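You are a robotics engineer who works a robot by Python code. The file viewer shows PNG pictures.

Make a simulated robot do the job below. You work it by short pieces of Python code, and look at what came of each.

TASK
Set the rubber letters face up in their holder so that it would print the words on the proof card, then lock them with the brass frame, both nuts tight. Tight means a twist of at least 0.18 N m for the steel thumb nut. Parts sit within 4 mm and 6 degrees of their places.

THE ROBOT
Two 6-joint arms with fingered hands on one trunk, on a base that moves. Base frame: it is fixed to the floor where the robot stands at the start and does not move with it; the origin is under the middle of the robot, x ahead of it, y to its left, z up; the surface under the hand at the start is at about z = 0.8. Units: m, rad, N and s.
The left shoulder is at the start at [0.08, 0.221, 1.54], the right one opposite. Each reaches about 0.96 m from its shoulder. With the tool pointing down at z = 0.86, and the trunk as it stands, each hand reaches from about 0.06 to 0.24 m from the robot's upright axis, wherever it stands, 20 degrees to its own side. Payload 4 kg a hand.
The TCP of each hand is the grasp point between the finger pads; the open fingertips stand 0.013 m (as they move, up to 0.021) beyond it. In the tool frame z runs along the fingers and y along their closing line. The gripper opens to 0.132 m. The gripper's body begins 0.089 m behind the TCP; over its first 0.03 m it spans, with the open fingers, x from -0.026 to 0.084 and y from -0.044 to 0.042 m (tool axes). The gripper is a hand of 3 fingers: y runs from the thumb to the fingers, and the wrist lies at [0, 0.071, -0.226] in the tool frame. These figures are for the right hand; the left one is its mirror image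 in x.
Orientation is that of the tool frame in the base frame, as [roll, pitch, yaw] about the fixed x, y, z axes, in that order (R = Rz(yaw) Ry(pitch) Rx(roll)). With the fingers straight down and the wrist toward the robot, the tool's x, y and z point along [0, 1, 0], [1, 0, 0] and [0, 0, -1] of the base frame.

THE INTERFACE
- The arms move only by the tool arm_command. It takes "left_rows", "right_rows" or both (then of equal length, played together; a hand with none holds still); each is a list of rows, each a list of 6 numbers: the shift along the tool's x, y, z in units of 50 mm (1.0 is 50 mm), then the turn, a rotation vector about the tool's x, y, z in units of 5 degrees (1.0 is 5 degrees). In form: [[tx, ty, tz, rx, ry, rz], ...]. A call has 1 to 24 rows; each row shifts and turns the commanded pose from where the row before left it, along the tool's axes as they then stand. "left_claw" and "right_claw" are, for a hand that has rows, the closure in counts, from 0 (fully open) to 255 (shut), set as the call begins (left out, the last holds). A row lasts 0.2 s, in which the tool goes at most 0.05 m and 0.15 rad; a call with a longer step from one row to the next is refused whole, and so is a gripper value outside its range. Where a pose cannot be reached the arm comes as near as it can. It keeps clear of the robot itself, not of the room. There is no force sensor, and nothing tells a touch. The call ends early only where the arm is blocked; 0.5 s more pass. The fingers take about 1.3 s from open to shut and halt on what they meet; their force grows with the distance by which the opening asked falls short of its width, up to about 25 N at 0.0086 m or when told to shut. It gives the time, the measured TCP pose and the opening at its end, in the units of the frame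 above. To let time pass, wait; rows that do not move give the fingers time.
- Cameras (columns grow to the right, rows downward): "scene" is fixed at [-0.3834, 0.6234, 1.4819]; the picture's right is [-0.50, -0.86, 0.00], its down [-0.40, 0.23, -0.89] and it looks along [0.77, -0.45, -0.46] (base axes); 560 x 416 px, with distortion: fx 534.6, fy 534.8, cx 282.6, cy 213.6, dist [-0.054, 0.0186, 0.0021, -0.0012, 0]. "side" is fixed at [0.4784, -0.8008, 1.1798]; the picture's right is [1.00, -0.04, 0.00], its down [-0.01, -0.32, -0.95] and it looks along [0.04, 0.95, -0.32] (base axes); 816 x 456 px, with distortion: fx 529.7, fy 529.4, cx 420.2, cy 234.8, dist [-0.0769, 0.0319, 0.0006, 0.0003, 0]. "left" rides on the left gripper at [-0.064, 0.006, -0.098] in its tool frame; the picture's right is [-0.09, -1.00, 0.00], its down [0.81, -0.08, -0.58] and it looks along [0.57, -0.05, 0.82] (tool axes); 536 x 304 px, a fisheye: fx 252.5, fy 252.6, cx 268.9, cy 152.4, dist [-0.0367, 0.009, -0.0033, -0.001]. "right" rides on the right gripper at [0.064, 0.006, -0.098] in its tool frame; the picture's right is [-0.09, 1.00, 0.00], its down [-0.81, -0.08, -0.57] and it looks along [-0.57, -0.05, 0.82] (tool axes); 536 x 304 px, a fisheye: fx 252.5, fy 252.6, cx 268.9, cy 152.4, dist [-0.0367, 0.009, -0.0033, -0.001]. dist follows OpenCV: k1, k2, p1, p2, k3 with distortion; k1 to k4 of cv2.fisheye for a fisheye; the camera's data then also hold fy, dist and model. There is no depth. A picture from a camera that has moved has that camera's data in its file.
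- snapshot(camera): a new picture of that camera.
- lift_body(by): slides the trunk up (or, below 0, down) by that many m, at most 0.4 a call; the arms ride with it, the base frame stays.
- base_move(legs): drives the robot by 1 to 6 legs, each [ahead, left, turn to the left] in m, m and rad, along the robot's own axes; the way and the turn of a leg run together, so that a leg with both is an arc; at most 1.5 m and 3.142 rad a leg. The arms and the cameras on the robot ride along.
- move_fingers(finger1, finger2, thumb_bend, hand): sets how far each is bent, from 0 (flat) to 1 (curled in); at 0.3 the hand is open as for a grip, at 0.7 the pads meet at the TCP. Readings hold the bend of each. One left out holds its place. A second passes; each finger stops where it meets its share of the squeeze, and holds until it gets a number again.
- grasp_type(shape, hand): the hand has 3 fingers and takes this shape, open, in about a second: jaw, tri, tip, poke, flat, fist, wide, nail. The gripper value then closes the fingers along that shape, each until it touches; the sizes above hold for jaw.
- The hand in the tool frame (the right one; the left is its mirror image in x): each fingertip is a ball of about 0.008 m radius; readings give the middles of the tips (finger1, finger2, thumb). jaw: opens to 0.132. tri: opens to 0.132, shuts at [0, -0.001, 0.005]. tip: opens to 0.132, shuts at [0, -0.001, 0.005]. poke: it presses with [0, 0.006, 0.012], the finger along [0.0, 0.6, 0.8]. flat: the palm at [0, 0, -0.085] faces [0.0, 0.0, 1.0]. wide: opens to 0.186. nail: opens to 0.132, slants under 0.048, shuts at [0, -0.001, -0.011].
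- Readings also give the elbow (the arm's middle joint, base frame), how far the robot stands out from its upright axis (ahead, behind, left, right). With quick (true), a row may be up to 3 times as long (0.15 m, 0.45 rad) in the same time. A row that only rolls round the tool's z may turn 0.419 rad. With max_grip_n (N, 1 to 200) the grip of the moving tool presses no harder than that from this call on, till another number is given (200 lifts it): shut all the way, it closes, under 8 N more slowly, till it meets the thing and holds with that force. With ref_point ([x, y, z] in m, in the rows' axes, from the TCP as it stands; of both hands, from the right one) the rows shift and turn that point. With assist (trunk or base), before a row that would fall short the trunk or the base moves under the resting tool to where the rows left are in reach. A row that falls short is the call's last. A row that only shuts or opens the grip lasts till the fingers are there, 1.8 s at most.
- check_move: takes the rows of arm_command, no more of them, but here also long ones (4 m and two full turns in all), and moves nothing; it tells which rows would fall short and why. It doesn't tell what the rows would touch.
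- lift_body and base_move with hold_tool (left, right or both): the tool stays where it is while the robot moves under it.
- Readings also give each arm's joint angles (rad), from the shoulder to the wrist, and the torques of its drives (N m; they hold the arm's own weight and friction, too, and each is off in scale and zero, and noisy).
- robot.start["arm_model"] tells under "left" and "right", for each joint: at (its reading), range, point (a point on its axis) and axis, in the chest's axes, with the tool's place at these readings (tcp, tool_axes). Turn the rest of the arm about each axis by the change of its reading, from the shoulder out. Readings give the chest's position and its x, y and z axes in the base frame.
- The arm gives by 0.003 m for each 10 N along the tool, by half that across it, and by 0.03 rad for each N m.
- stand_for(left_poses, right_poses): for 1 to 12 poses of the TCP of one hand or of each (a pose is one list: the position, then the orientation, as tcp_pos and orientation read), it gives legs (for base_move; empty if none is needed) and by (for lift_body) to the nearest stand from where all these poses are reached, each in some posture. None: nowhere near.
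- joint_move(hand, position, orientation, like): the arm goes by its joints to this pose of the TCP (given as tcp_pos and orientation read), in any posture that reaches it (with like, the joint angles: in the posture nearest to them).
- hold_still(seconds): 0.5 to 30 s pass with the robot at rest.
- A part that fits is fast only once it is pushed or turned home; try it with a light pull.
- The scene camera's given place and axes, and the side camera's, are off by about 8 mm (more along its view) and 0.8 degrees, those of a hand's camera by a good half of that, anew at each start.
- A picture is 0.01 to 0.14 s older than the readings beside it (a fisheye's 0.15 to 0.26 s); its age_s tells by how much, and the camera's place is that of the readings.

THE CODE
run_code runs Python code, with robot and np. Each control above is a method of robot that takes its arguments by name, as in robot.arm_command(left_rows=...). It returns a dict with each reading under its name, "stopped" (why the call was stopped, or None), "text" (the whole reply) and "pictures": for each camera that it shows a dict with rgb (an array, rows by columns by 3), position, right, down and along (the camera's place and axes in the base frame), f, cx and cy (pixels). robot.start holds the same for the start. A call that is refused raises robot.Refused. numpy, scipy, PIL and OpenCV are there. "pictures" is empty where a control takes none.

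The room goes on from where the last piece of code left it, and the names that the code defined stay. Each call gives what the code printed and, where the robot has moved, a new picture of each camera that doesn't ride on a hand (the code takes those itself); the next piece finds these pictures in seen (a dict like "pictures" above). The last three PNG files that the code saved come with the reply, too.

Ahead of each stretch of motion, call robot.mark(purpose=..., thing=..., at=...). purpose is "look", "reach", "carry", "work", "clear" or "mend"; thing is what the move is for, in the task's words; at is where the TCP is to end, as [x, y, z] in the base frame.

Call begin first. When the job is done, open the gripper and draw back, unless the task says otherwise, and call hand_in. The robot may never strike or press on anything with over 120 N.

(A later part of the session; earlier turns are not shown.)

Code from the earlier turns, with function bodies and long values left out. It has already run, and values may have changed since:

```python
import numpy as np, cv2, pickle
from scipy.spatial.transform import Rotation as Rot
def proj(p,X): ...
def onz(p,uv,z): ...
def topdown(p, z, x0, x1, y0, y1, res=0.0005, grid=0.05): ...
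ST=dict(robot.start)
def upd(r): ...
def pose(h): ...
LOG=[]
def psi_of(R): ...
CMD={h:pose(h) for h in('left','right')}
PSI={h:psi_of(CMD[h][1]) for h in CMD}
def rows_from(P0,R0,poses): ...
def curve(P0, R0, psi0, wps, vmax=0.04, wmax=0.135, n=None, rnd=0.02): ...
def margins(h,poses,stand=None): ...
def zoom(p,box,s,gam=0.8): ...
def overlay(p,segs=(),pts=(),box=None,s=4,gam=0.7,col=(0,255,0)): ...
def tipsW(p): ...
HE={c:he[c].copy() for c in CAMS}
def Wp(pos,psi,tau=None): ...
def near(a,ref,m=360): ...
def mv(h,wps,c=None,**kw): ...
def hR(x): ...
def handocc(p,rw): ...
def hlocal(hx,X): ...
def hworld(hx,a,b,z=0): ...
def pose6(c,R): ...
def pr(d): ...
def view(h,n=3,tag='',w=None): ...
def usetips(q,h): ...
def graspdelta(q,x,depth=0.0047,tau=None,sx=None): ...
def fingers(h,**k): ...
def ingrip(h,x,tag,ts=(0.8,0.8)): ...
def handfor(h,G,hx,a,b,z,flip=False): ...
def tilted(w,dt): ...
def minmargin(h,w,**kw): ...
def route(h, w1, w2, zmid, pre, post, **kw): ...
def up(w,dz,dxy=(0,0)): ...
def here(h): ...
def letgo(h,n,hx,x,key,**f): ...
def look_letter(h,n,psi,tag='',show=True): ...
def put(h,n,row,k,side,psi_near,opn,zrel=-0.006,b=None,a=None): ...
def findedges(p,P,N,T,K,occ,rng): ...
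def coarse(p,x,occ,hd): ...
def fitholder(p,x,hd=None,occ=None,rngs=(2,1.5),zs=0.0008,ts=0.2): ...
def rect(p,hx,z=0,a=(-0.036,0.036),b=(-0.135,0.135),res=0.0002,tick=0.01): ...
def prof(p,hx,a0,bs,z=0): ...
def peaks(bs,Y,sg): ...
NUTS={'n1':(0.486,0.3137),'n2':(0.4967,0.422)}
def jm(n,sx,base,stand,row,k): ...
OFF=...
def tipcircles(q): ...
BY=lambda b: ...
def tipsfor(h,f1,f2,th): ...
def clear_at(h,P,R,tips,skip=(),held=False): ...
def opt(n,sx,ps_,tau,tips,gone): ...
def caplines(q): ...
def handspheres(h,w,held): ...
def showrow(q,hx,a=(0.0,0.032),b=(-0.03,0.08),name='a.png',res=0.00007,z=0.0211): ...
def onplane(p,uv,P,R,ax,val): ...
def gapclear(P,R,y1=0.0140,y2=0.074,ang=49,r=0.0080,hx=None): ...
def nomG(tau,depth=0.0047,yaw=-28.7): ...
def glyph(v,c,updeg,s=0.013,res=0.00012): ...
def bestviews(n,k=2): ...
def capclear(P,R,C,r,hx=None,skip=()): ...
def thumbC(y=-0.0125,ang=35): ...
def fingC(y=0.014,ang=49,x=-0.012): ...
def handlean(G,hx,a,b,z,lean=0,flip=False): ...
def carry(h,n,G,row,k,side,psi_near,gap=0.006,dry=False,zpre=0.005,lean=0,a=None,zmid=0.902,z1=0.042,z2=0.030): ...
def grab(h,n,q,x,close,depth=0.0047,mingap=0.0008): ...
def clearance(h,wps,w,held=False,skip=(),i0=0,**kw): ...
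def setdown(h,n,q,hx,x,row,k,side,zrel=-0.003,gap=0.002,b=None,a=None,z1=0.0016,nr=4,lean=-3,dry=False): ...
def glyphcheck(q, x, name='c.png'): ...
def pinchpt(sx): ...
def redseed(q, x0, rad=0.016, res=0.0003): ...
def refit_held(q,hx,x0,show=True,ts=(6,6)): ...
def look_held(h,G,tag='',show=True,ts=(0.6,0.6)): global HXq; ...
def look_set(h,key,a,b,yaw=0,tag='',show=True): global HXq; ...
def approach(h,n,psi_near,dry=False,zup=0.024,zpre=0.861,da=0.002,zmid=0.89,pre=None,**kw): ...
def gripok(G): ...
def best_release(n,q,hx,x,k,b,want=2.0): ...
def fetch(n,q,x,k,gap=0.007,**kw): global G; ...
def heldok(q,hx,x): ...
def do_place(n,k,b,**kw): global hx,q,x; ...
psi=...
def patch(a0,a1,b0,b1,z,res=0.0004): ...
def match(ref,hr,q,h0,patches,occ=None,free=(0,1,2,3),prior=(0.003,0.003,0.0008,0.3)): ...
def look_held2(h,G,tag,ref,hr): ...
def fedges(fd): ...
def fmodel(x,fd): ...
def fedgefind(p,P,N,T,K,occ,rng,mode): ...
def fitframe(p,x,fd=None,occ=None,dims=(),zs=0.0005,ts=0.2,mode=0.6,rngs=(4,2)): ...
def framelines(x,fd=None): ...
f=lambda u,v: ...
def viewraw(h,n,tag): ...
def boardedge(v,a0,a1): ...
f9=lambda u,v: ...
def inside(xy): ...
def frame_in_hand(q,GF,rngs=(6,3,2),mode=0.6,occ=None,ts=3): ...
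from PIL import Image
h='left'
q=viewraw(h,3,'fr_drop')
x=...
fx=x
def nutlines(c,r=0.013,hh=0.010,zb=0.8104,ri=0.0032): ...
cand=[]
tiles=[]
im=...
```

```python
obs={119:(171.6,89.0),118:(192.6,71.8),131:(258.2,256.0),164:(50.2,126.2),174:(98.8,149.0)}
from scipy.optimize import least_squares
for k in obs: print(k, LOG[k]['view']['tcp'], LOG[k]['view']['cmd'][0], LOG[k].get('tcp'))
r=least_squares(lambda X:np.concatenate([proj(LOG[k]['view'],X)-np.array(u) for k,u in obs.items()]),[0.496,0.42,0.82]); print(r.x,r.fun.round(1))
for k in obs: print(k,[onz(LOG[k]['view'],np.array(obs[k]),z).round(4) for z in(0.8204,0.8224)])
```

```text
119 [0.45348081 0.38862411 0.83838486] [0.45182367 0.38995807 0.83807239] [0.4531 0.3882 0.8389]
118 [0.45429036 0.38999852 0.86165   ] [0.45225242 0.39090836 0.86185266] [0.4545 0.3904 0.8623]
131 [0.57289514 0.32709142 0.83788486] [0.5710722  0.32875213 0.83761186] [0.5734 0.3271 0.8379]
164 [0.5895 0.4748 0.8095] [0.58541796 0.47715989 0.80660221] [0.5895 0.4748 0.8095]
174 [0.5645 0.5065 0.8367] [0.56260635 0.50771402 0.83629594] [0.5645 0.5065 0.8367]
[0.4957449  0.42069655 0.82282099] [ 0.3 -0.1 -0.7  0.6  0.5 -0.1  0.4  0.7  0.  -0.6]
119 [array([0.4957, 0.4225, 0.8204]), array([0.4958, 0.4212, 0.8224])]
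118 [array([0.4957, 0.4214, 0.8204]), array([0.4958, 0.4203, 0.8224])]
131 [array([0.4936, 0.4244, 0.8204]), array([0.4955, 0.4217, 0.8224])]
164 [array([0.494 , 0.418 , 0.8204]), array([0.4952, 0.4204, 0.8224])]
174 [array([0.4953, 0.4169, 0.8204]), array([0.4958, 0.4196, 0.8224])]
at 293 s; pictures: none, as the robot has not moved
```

```python
NUTS['n2']=(0.4957,0.4207); NTOP=0.8226
def play(h,poses,c=None,settle=2,dry=False,force=False,**kw):
    rows=rows_from(*CMD[h],poses)+[[0.]*6]*settle
    m=margins(h,poses); k=int(np.argmin([x[0] for x in m])); Q=np.array([x[2] for x in m]); jump=np.nanmax(np.abs(np.diff(Q,axis=0))) if len(Q)>1 else 0
    A=np.array(rows); st=(np.linalg.norm(A[:,:3],axis=1).max()*50,np.linalg.norm(A[:,3:],axis=1).max()*5)
    if dry or m[k][0]<0.03: print(h,'rows',len(rows),'least margin %.3f joint %d row %d'%(m[k][0],m[k][1],k),'jump %.2f'%jump,'end',m[-1][2].round(2),'step mm %.1f deg %.1f'%st)
    if dry: return robot.check_move(**{h+'_rows':rows[:24]})['text'].split('\n')[0]
    if (m[k][0]<0 or jump>2) and not force: raise Exception('out of reach')
    for i in range(0,len(rows),24):
        a={h+'_rows':rows[i:i+24]}
        if c is not None and i==0: a[h+'_claw']=int(c)
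        r=upd(robot.arm_command(**a,**kw))
        if r['stopped']: print('STOPPED',r['stopped']); break
    P,R=pose(h)
    if r['stopped']:
        CMD[h]=(P,R); PSI[h]=near(psi_of(R),PSI[h]); raise Exception('stopped: '+str(r['stopped']))
    for P_,R_ in poses: PSI[h]=near(psi_of(R_),PSI[h])
    CMD[h]=(np.array(poses[-1][0]),poses[-1][1])
    print(h,'t',ST['time_s'],'at',P,'err mm',((P-CMD[h][0])*1000).round(1),'deg',np.degrees(Rot.from_matrix(R@CMD[h][1].T).as_rotvec()).round(2),'w',ST[h+'_grip_width'],'cz',ST['chest position'][2])
    return r
fx=np.r_[fx[:2],0.8138,fx[3],0,0]
OFFn=np.array([0.0019,-0.0013,0.0003])
G=hworld(fx,np.array([0,0.055,0])) ; G=np.r_[G[:2],0.8165]-OFFn
psi=fx[3]-180-0.3
wps=[Wp(G+[0,0,0.019],psi,0.6),Wp(G+[0,0,0.017],psi,0.6),Wp(G,psi,0.6)]
print(G,psi,CMD[h][0]); 
C1=curve(*CMD[h],PSI[h],[Wp(G+[0,0,0.017],psi,0.6)],n=4)
C2=curve(*C1[-1],psi,[Wp(G,psi,0.6)],n=4)
print(play(h,C1+C2,dry=True))
robot.mark(purpose='mend',thing='brass frame',at=[float(x) for x in G])
play(h,C1+C2,c=108,settle=3)
q=viewraw(h,3,'atF5')
x,_=fitframe(q,fx,occ=handocc,zs=0.002,ts=1,rngs=(6,3,2))
print((np.array([hlocal(x,t_) for t_ in tipsW(q)])*1000).round(1), ST['left_joint torques'])
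Image.fromarray(overlay(q,framelines(x),s=2)).save('a.png')
```

```text
Traceback (most recent call last):
  File "code168", line 24, in <module>
    G=hworld(fx,np.array([0,0.055,0])) ; G=np.r_[G[:2],0.8165]-OFFn
TypeError: hworld() missing 1 required positional argument: 'b'
at 293 s; pictures: none, as the robot has not moved
```

```python
L2W=lambda x,v: x[:3]+hR(x)@np.array(v,float)
G=L2W(fx,[0,0.055,0]) ; G=np.r_[G[:2],0.8165]-OFFn
psi=fx[3]-180-0.3
print(G,psi,CMD[h][0]); 
C1=curve(*CMD[h],PSI[h],[Wp(G+[0,0,0.017],psi,0.6)],n=4)
C2=curve(*C1[-1],psi,[Wp(G,psi,0.6)],n=4)
print(play(h,C1+C2,dry=True))
robot.mark(purpose='mend',thing='brass frame',at=[float(x) for x in G])
play(h,C1+C2,c=108,settle=3)
q=viewraw(h,3,'atF5')
x,_=fitframe(q,fx,occ=handocc,zs=0.002,ts=1,rngs=(6,3,2))
print((np.array([hlocal(x,t_) for t_ in tipsW(q)])*1000).round(1), ST['left_joint torques'])
Image.fromarray(overlay(q,framelines(x),s=2)).save('a.png')
```

```text
[0.54300986 0.51086674 0.8162    ] -140.88084403761087 [0.56260635 0.50771402 0.83629594]
left rows 10 least margin 0.084 joint 6 row 0 jump 0.07 end [ 0.49  0.19  0.    0.96 -0.26 -0.49 -2.76] step mm 6.7 deg 1.9
every row is in reach
left t 295.6 at [0.5444 0.5091 0.8171] err mm [ 1.4 -1.8  0.9] deg [-0.08  0.01  0.  ] w 0.0763 cz 1.5765
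frame [ 0.5794  0.4665  0.8146 39.3816  0.1144  0.2056] {} {np.str_('in'): 70, np.str_('wo'): 70, np.str_('out'): 108, np.str_('end'): 24, np.str_('oend'): 6} rms 0.19
[[-46.2  67.7  -2.6]
 [-46.7  43.5  -2.9]
 [ 46.5  55.2  -1.2]] [1.38, 12.2, 0.16, 8.06, -0.34, 0.31, -0.41]
at 296 s; pictures: scene, side, a.png
```

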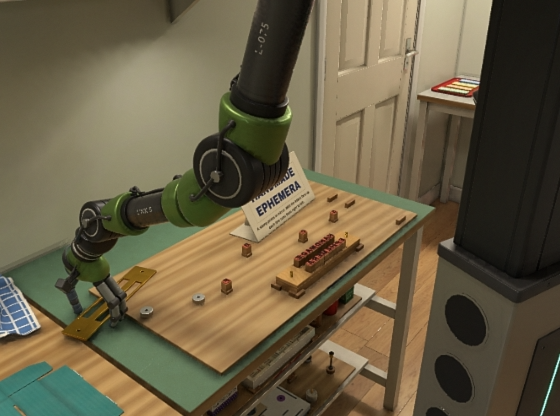

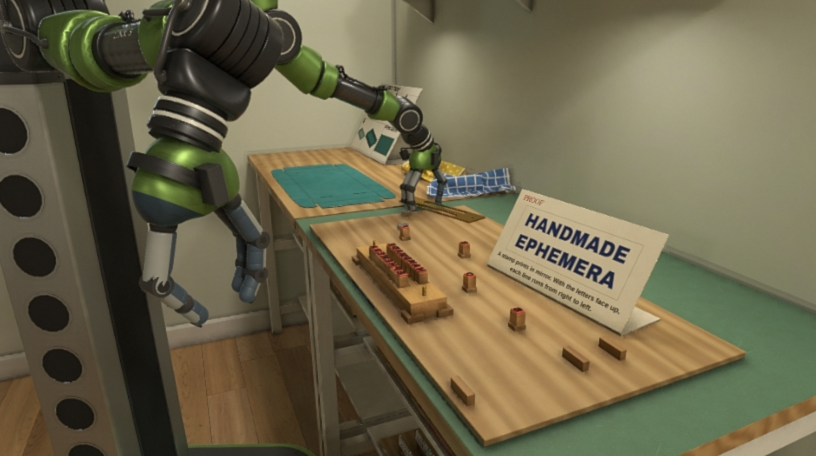

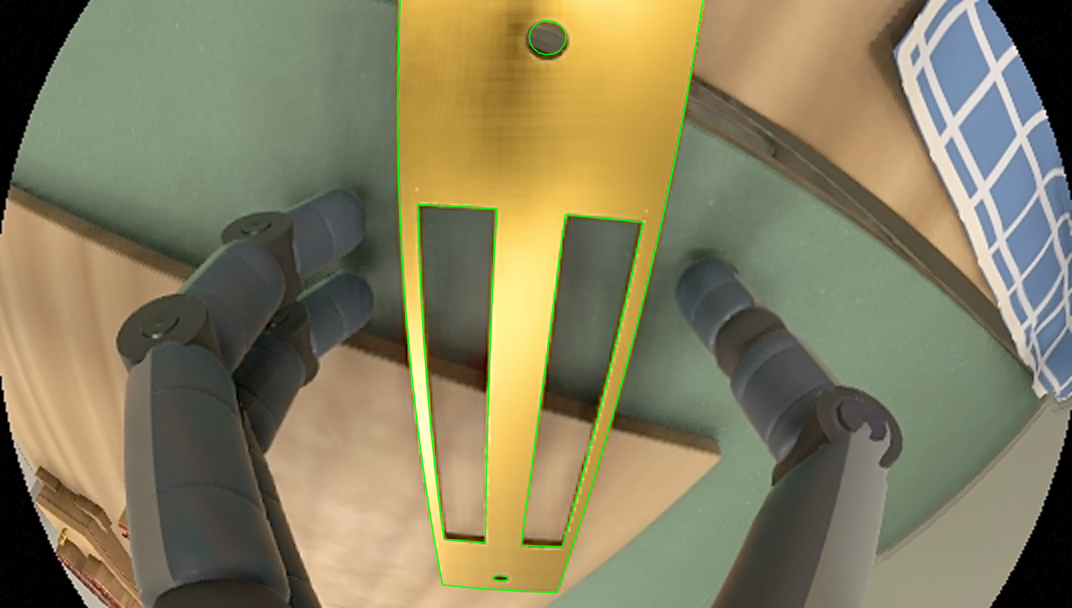

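```python
print(ST['left_fingertips'], tipsW(q).round(4))
fx=np.r_[x[:2],0.8140,x[3],0,0]
robot.mark(purpose='mend',thing='brass frame',at=[float(v) for v in G])
mv(h,[Wp(G+[0,0,-0.0004],psi,-0.4)],c=255,n=2,settle=3,max_grip_n=18)
q=viewraw(h,3,'gripF5')
x,_=fitframe(q,fx,occ=handocc,zs=0.002,ts=1,rngs=(6,3,2))
print((np.array([hlocal(x,t_) for t_ in tipsW(q)])*1000).round(1), ST['left_fingertips'], ST['left_joint torques'])
Image.fromarray(overlay(q,framelines(x),s=2)).save('a.png')
```

```text
[[-0.0124, 0.0461, 0.0053], [0.0118, 0.0465, 0.0057], [-0.0003, -0.0466, 0.0032]] [[0.5008 0.4896 0.8123]
 [0.5157 0.4706 0.812 ]
 [0.5803 0.5387 0.8134]]
left t 297.2 at [0.5431 0.5093 0.8145] err mm [ 0.1 -1.6 -1.3] deg [-0.14  0.36  0.12] w 0.0527 cz 1.5765
frame [ 0.5779  0.4668  0.8131 39.7073 -0.0405  0.4809] {} {np.str_('in'): 70, np.str_('wo'): 60, np.str_('out'): 88, np.str_('end'): 24, np.str_('oend'): 5} rms 0.18
[[-34.2  66.8  -3. ]
 [-34.4  43.   -3.5]
 [ 35.8  54.6  -2.6]] [[-0.0116, 0.0347, 0.0042], [0.0122, 0.0347, 0.0046], [0.0, -0.0354, 0.0044]] [1.29, 13.47, 0.38, 7.72, -0.37, 0.36, -0.35]
at 297 s; pictures: scene, side, a.png
```

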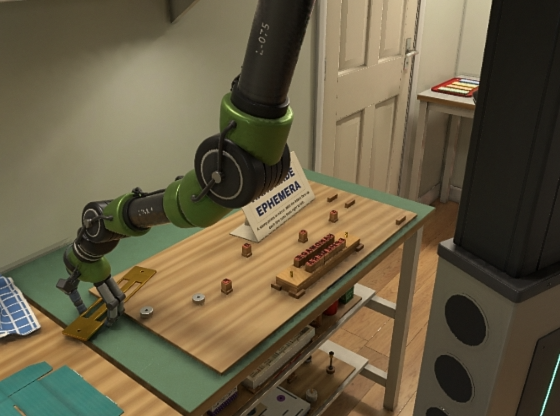

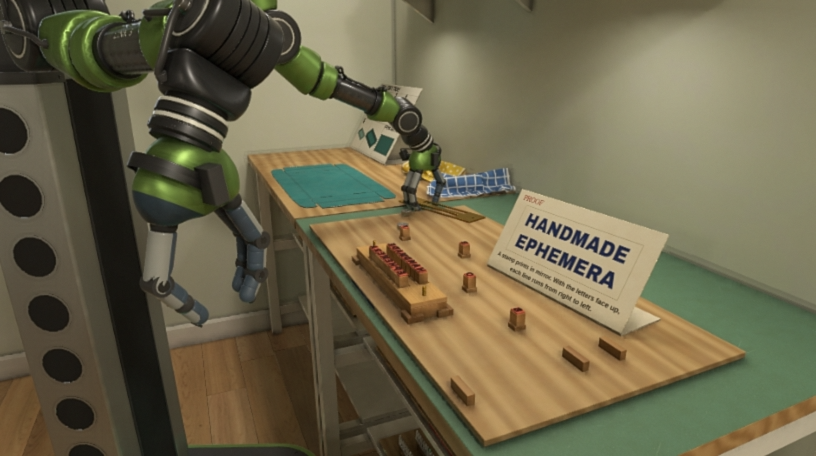

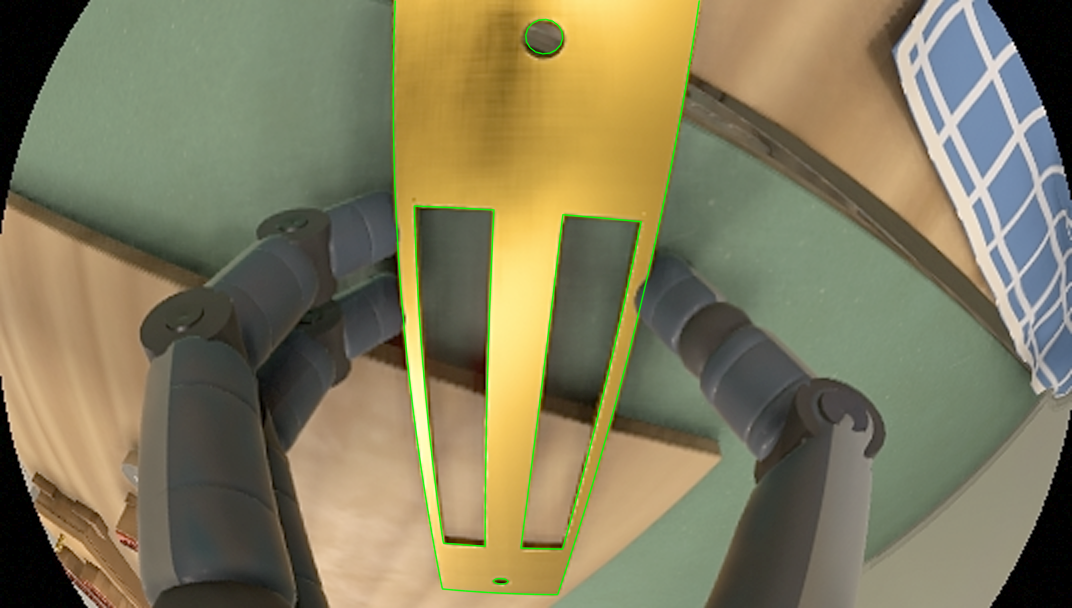

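```python
GF5=(q['R'].T@(x[:3]-q['tcp']),q['R'].T@hR(x))
OFFn=np.array([0.0012,-0.0015,0.0])
P0,R0=CMD[h]
F0=pose6(P0+OFFn+R0@GF5[0],R0@GF5[1]); print(F0)
F0n=np.r_[F0[:2],0.8138,F0[3],0,0]     # nominal flat pose
Grel=(hR(F0n).T@(P0+OFFn-F0n[:3]),hR(F0n).T@R0)
handfor=lambda F,Gr=None:(F[:3]+hR(F)@(Gr or Grel)[0]-OFFn,hR(F)@(Gr or Grel)[1])
E0=L2W(F0n,[0,-0.127,-0.0032]); th0=F0n[3]
def Fof(E,th,al): 
    F=np.r_[0,0,0,th,al,0]; F[:3]=E+hR(F)@np.array([0,0.127,0.0032]); return F
bh=lambda th:np.array([-np.sin(np.radians(th)),np.cos(np.radians(th)),0])
def trail(th1,k,S):
    out=[]
    for s in S:
        ss=np.linspace(0,s,50); E=E0+k*s*np.mean([bh(th0+(th1-th0)*u) for u in ss],0); out.append((E,th0+(th1-th0)*s))
    return out
N2=np.array(NUTS['n2'])
r=least_squares(lambda v:Fof(*trail(v[0],v[1],[1])[0],5.9)[:2]-N2,[75,0.04],x_scale=[10,0.01]); th1,kd=r.x; print(r.x)
n=13; S=(1-np.cos(np.linspace(0,np.pi,n+1)[1:]))/2
Fs=[Fof(E0,th0,a_) for a_ in(1,3.2,5.8)]+[Fof(E,th,a_) for (E,th),a_ in zip(trail(th1,kd,S),[7.4]+[8]*(n-1))]
poses=[handfor(F) for F in Fs]
print(Fs[-1].round(4),poses[-1][0])
for F in Fs: print(hlocal(F,np.r_[N2,NTOP]).round(4),end=' ')
print(play(h,poses,dry=True))
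```

```text
[ 0.57893206  0.46680591  0.81449711 39.58950078 -0.15807099  0.11576639]
[77.73317369  0.04899264]
[ 0.4964  0.4206  0.8314 77.7332  8.      0.    ] [0.44236358 0.43390981 0.84106867]
[-0.0935  0.0177  0.0063] [-0.0935  0.018   0.0007] [-0.0935  0.018  -0.0059] [-0.0921  0.018  -0.0099] [-0.088   0.0184 -0.0115] [-0.0814  0.0189 -0.0116] [-0.0726  0.0191 -0.0116] [-0.0623  0.0187 -0.0116] [-0.051   0.0174 -0.0114] [-0.0395  0.0151 -0.0111] [-0.0286  0.0121 -0.0106] [-0.0188  0.0086 -0.0101] [-0.0108  0.0051 -0.0096] [-0.0049  0.0021 -0.0092] [-0.0012  0.0001 -0.009 ] [ 0.     -0.0006 -0.0089] left rows 18 least margin 0.284 joint 6 row 0 jump 0.09 end [ 0.23 -0.05  0.    1.32 -0.75 -1.15 -1.81] step mm 15.6 deg 4.6
every row is in reach
at 297 s; pictures: scene, side
```

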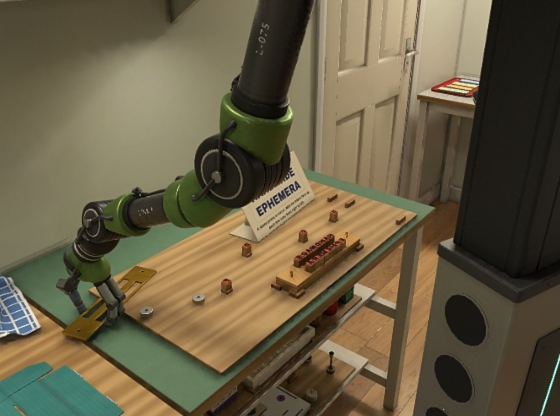

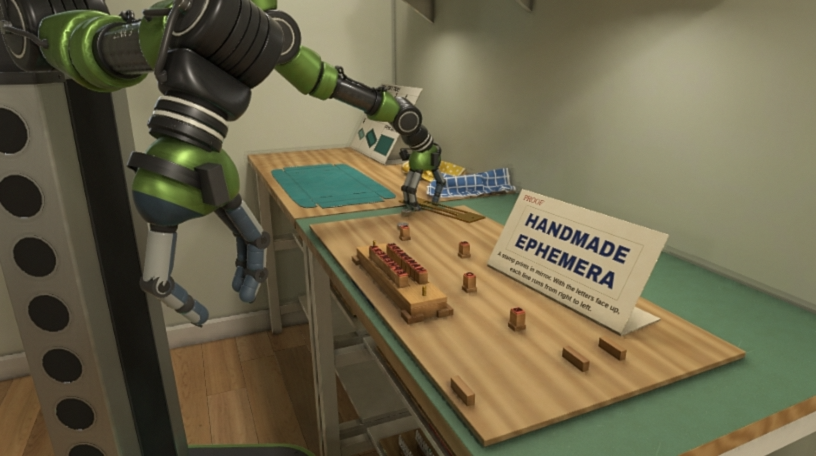

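```python
Fs=[Fof(E0,th0,a_) for a_ in(1,3.4,6.2)]+[Fof(E,th,a_) for (E,th),a_ in zip(trail(th1,kd,S),[8.2]+[9]*(n-4)+[8.8,8.4,8])]
poses=[handfor(F) for F in Fs]
robot.mark(purpose='mend',thing='brass frame',at=[float(v) for v in poses[-1][0]])
play(h,poses,settle=3)
q=viewraw(h,3,'swingF5')
x,GF6=frame_in_hand(q,GF5,rngs=(8,4,2))
print(hlocal(x,np.r_[N2,NTOP]).round(4), L2W(x,[0,-0.127,-0.0032]),ST['left_fingertips'])
Image.fromarray(overlay(q,framelines(x)+nutlines(N2,0.0127,0.012,0.8106),s=2)).save('a.png')
```

```text
left t 301.7 at [0.444  0.4307 0.8422] err mm [ 1.6 -3.2  1.1] deg [ 0.15  0.22 -0.05] w 0.0011 cz 1.5765
frame [ 0.4908  0.4206  0.8299 77.9078  9.3745 -2.7895] {} {np.str_('in'): 9, np.str_('wo'): 9, np.str_('out'): 7, np.str_('end'): 6, np.str_('oend'): 2} rms 0.30
in hand [49.16 -0.47  5.35] [ 2.24 -1.15 -0.87] tips [[-8.9, 61.7, 0.2], [-8.7, 37.4, 0.4], [10.7, 49.0, -0.5]]
[ 0.0008 -0.0059 -0.0064] [0.61296702 0.39510746 0.80602443] [[-0.0124, 0.0094, 0.0043], [0.0119, 0.0088, 0.0046], [0.0, -0.0104, 0.0045]]
at 302 s; pictures: scene, side, a.png
```

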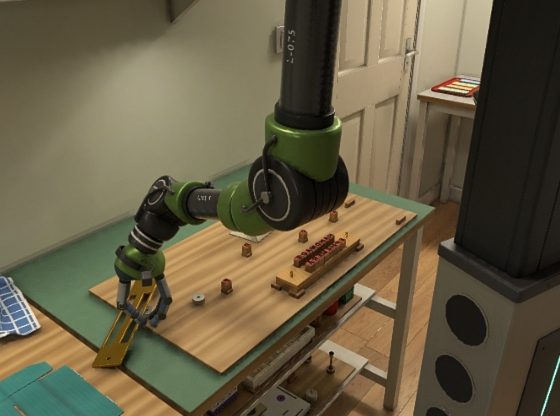

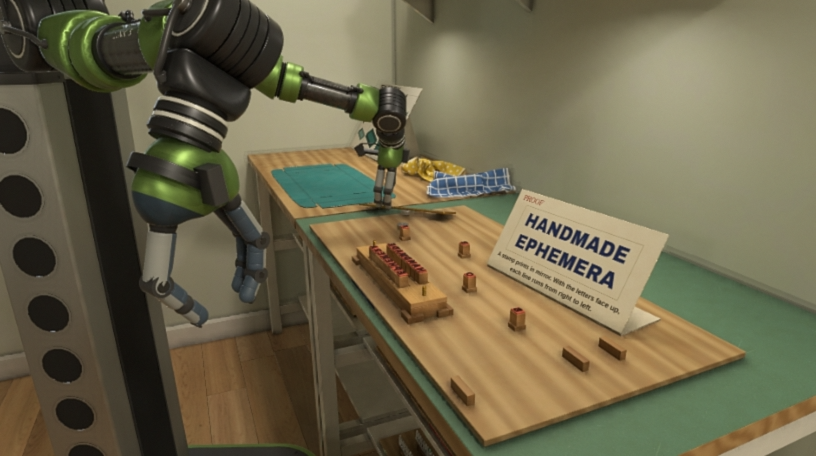

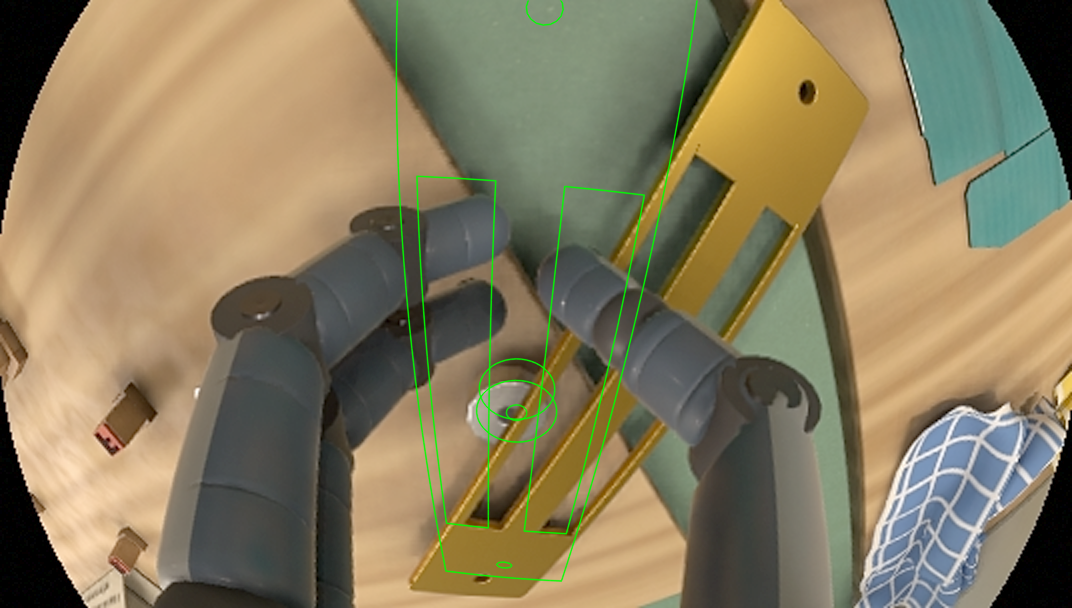

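```python
q=viewraw(h,4,'drop2')
Image.fromarray(zoom(q,(0,0,536,304),3,0.8)).save('a.png')
Image.fromarray(topdown(q,0.818,0.40,0.68,0.34,0.62,res=0.0003,grid=0.02)).save('b.png')
# corners seen in the 2x picture
cs={'LL':(866,102),'hole+':(807,91),'hole-':(483,578),'win1':(697,153),'win2':(735,179),'win3':(767,206),'win4':(797,226),'far1':(409,586),'far2':(527,596)}
loc={'LL':(0.029,0.127),'hole+':(0,0.111),'hole-':(0,-0.111),'win1':(-0.0248,0.0733),'win2':(-0.0074,0.0733),'win3':(0.0074,0.0733),'win4':(0.0248,0.0733),'far1':(-0.029,-0.127),'far2':(0.029,-0.127)}
f=lambda x:np.concatenate([proj(q,L2W(x,np.r_[loc[k],0]))-((np.array(cs[k])+.5)/2-.5) for k in cs])
r=least_squares(f,[0.53,0.45,0.82,55,0,10],x_scale=[.01]*3+[3]*3); print(r.x,r.fun.round(1))
x,_=fitframe(q,r.x,occ=handocc,zs=0.005,ts=3,rngs=(4,3,2)); fx=x
for s1 in(-1,1):
    for s2 in(-1,1): print(s1,s2,L2W(x,[s1*0.029,s2*0.127,-0.0032]).round(4))
Image.fromarray(overlay(q,framelines(x),s=3)).save('c.png')
```

```text
[ 0.49556398  0.45706888  0.81744364 53.58388442 -4.73475567 13.30576784] [ 1.5  0.9 -0.1 -0.   0.8 -0.7 -0.5 -0.7  0.6  0.8 -0.8 -1.5 -1.1  0.2  0.8  0.9 -1.1  0.3]
frame [ 0.4957  0.4563  0.8166 53.622  -3.9478 12.8206] {} {np.str_('in'): 41, np.str_('wo'): 43, np.str_('out'): 78, np.str_('end'): 23, np.str_('oend'): 12} rms 0.10
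-1 -1 [0.5811 0.3586 0.8286]
-1 1 [0.3759 0.5073 0.8112]
1 -1 [0.615  0.4038 0.8157]
1 1 [0.4098 0.5526 0.7984]
at 302 s; pictures: a.png, b.png, c.png
```

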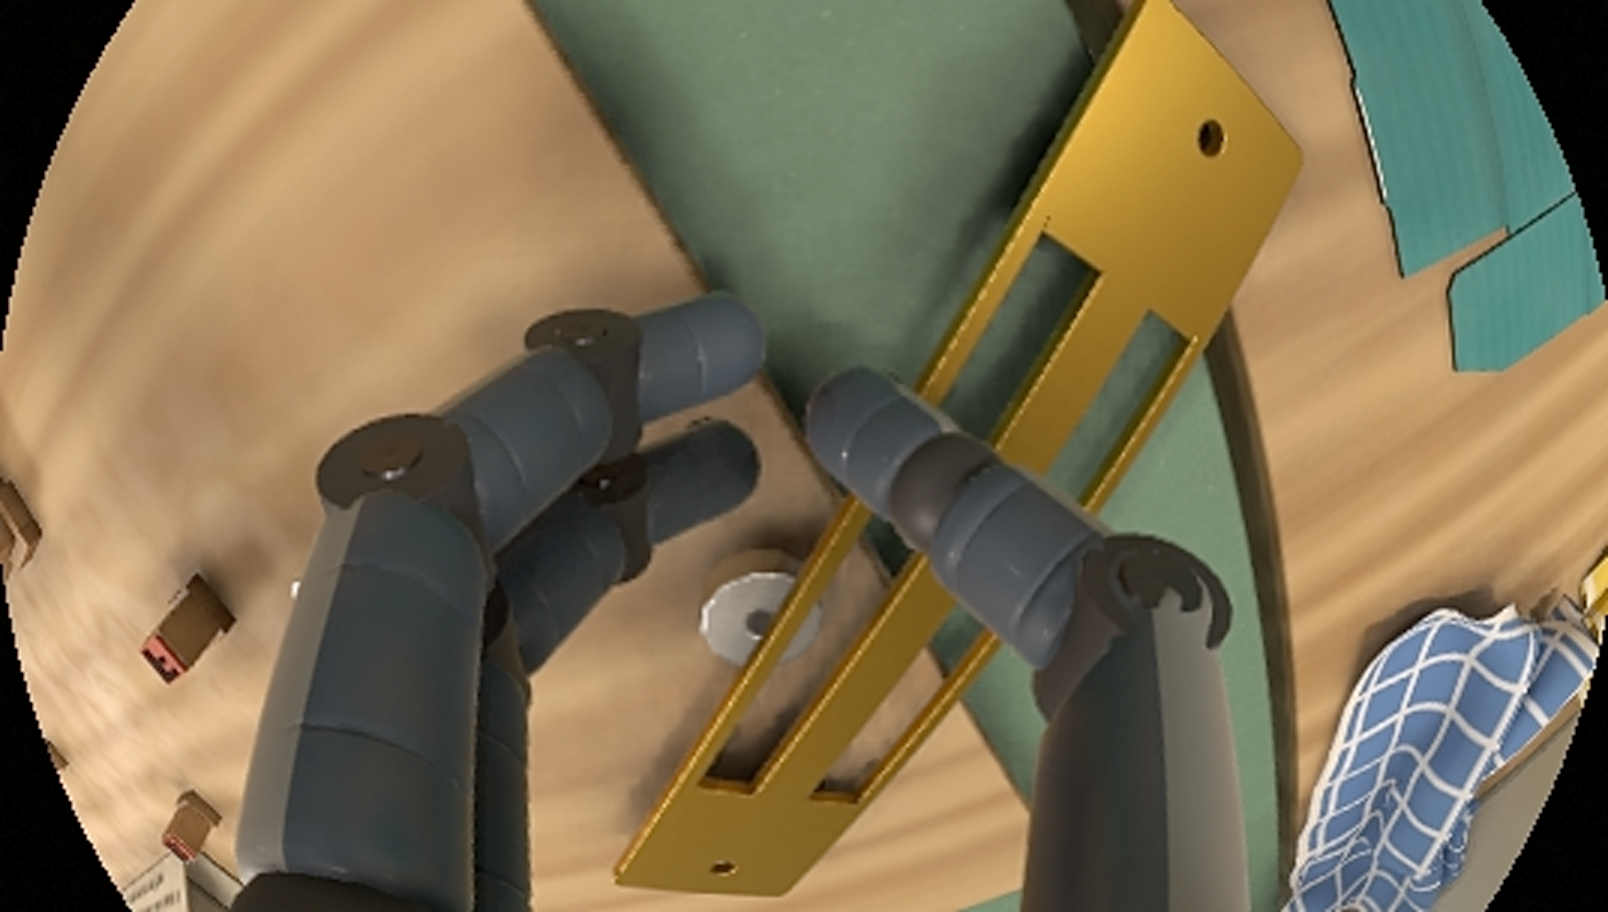

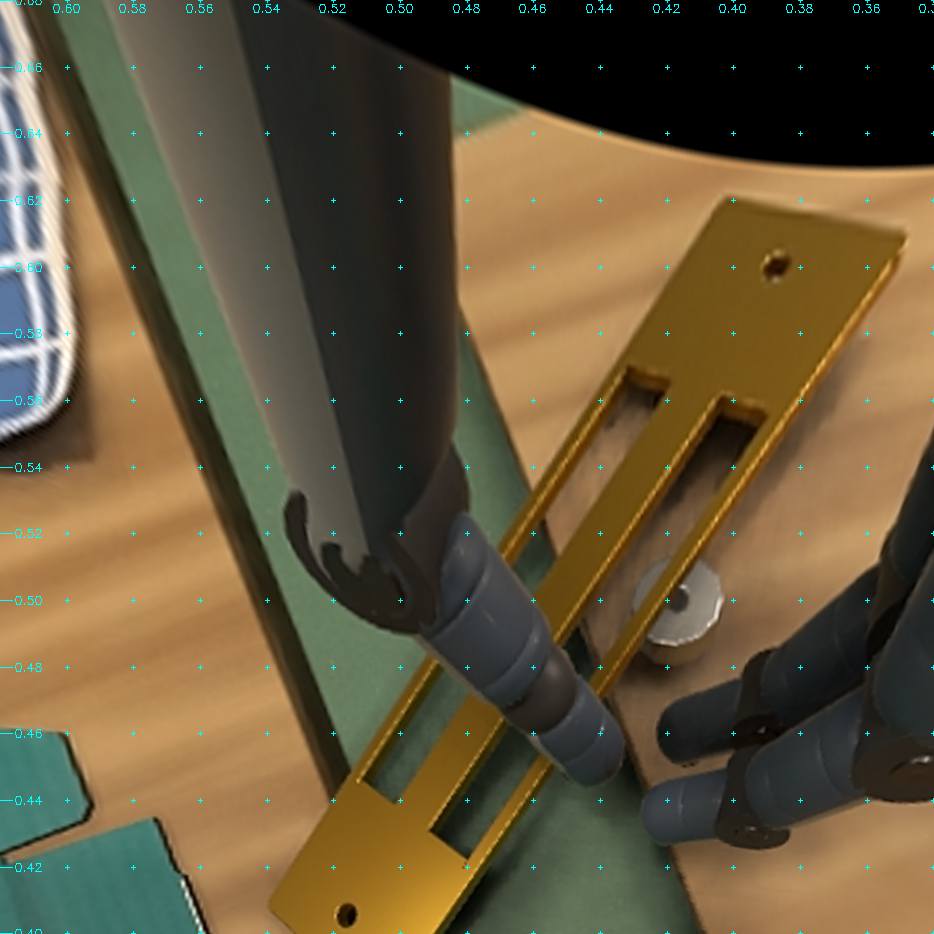

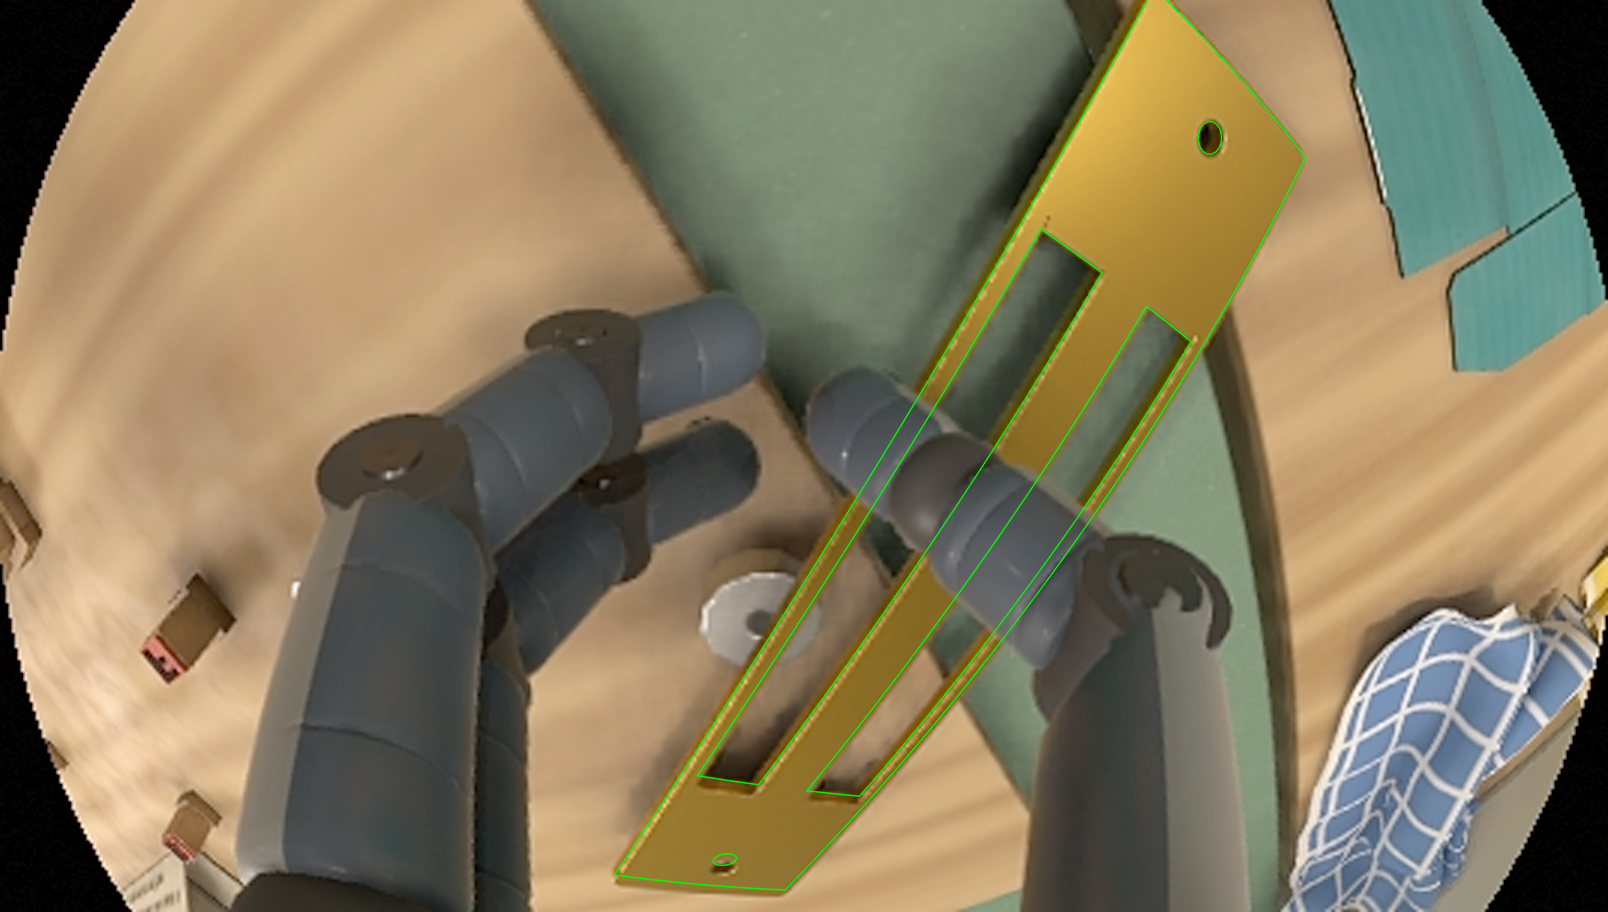

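```python
print(HE)
idx={LOG[k].get('tag'):k for k in range(len(LOG))}
print([(k,LOG[k].get('tag')) for k in range(150,len(LOG))])
tiles=[]
for t in('atF4','gripF4','liftF4','atF5','gripF5'):
    v=LOG[idx[t]]['view']; print(t,LOG[idx[t]].get('t'),v['tips'].round(4).tolist())
    im=overlay(v,pts=tipsW(v),box=(140,80,380,180),s=6,gam=0.6); cv2.putText(im,t,(4,20),0,0.8,(255,255,0),2); tiles.append(im)
Image.fromarray(np.vstack(tiles[:2])).save('a.png'); Image.fromarray(np.vstack(tiles[2:3])).save('b.png'); Image.fromarray(np.vstack(tiles[3:])).save('c.png')
```

```text
{'scene': array([-0.00647428,  0.00354938,  0.00508729, -0.00623948,  0.00038532, -0.00175616]), 'side': array([-0.002471  ,  0.00257904, -0.00305459, -0.00729659, -0.00047164, -0.00198453]), 'left': array([ 0.00070632, -0.00308252,  0.00077234,  0.00373991,  0.00012479, -0.00154333]), 'right': array([ 0.0008952 , -0.00159254,  0.0019816 ,  0.01053395,  0.00011416,  0.00149605])}
[(150, ''), (151, ''), (152, 'atF'), (153, 'gripF'), (154, 'liftF'), (155, ''), (156, ''), (157, ''), (158, ''), (159, 'gripF2'), (160, 'gripF2b'), (161, ''), (162, ''), (163, 'dragF1'), (164, 'dragF2'), (165, 'preF4'), (166, 'atF4'), (167, 'gripF4'), (168, 'liftF4'), (169, 'liftF4b'), (170, ''), (171, ''), (172, 'fr_hold0'), (173, 'fr_hold1'), (174, 'fr_drop'), (175, 'atF5'), (176, 'gripF5'), (177, 'swingF5'), (178, 'drop2')]
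atF4 None [[-0.0117, 0.0405, 0.0044], [0.0118, 0.0409, 0.0046], [0.0, -0.0417, 0.0039]]
gripF4 None [[-0.0114, 0.0352, 0.0043], [0.012, 0.0354, 0.0049], [-0.0001, -0.0342, 0.0035]]
liftF4 None [[-0.0114, 0.0352, 0.0043], [0.012, 0.0354, 0.0049], [-0.0001, -0.0342, 0.0035]]
atF5 None [[-0.0124, 0.0461, 0.0053], [0.0118, 0.0465, 0.0057], [-0.0003, -0.0466, 0.0032]]
gripF5 None [[-0.0116, 0.0347, 0.0042], [0.0122, 0.0347, 0.0046], [0.0, -0.0354, 0.0044]]
at 302 s; pictures: a.png, b.png, c.png
```

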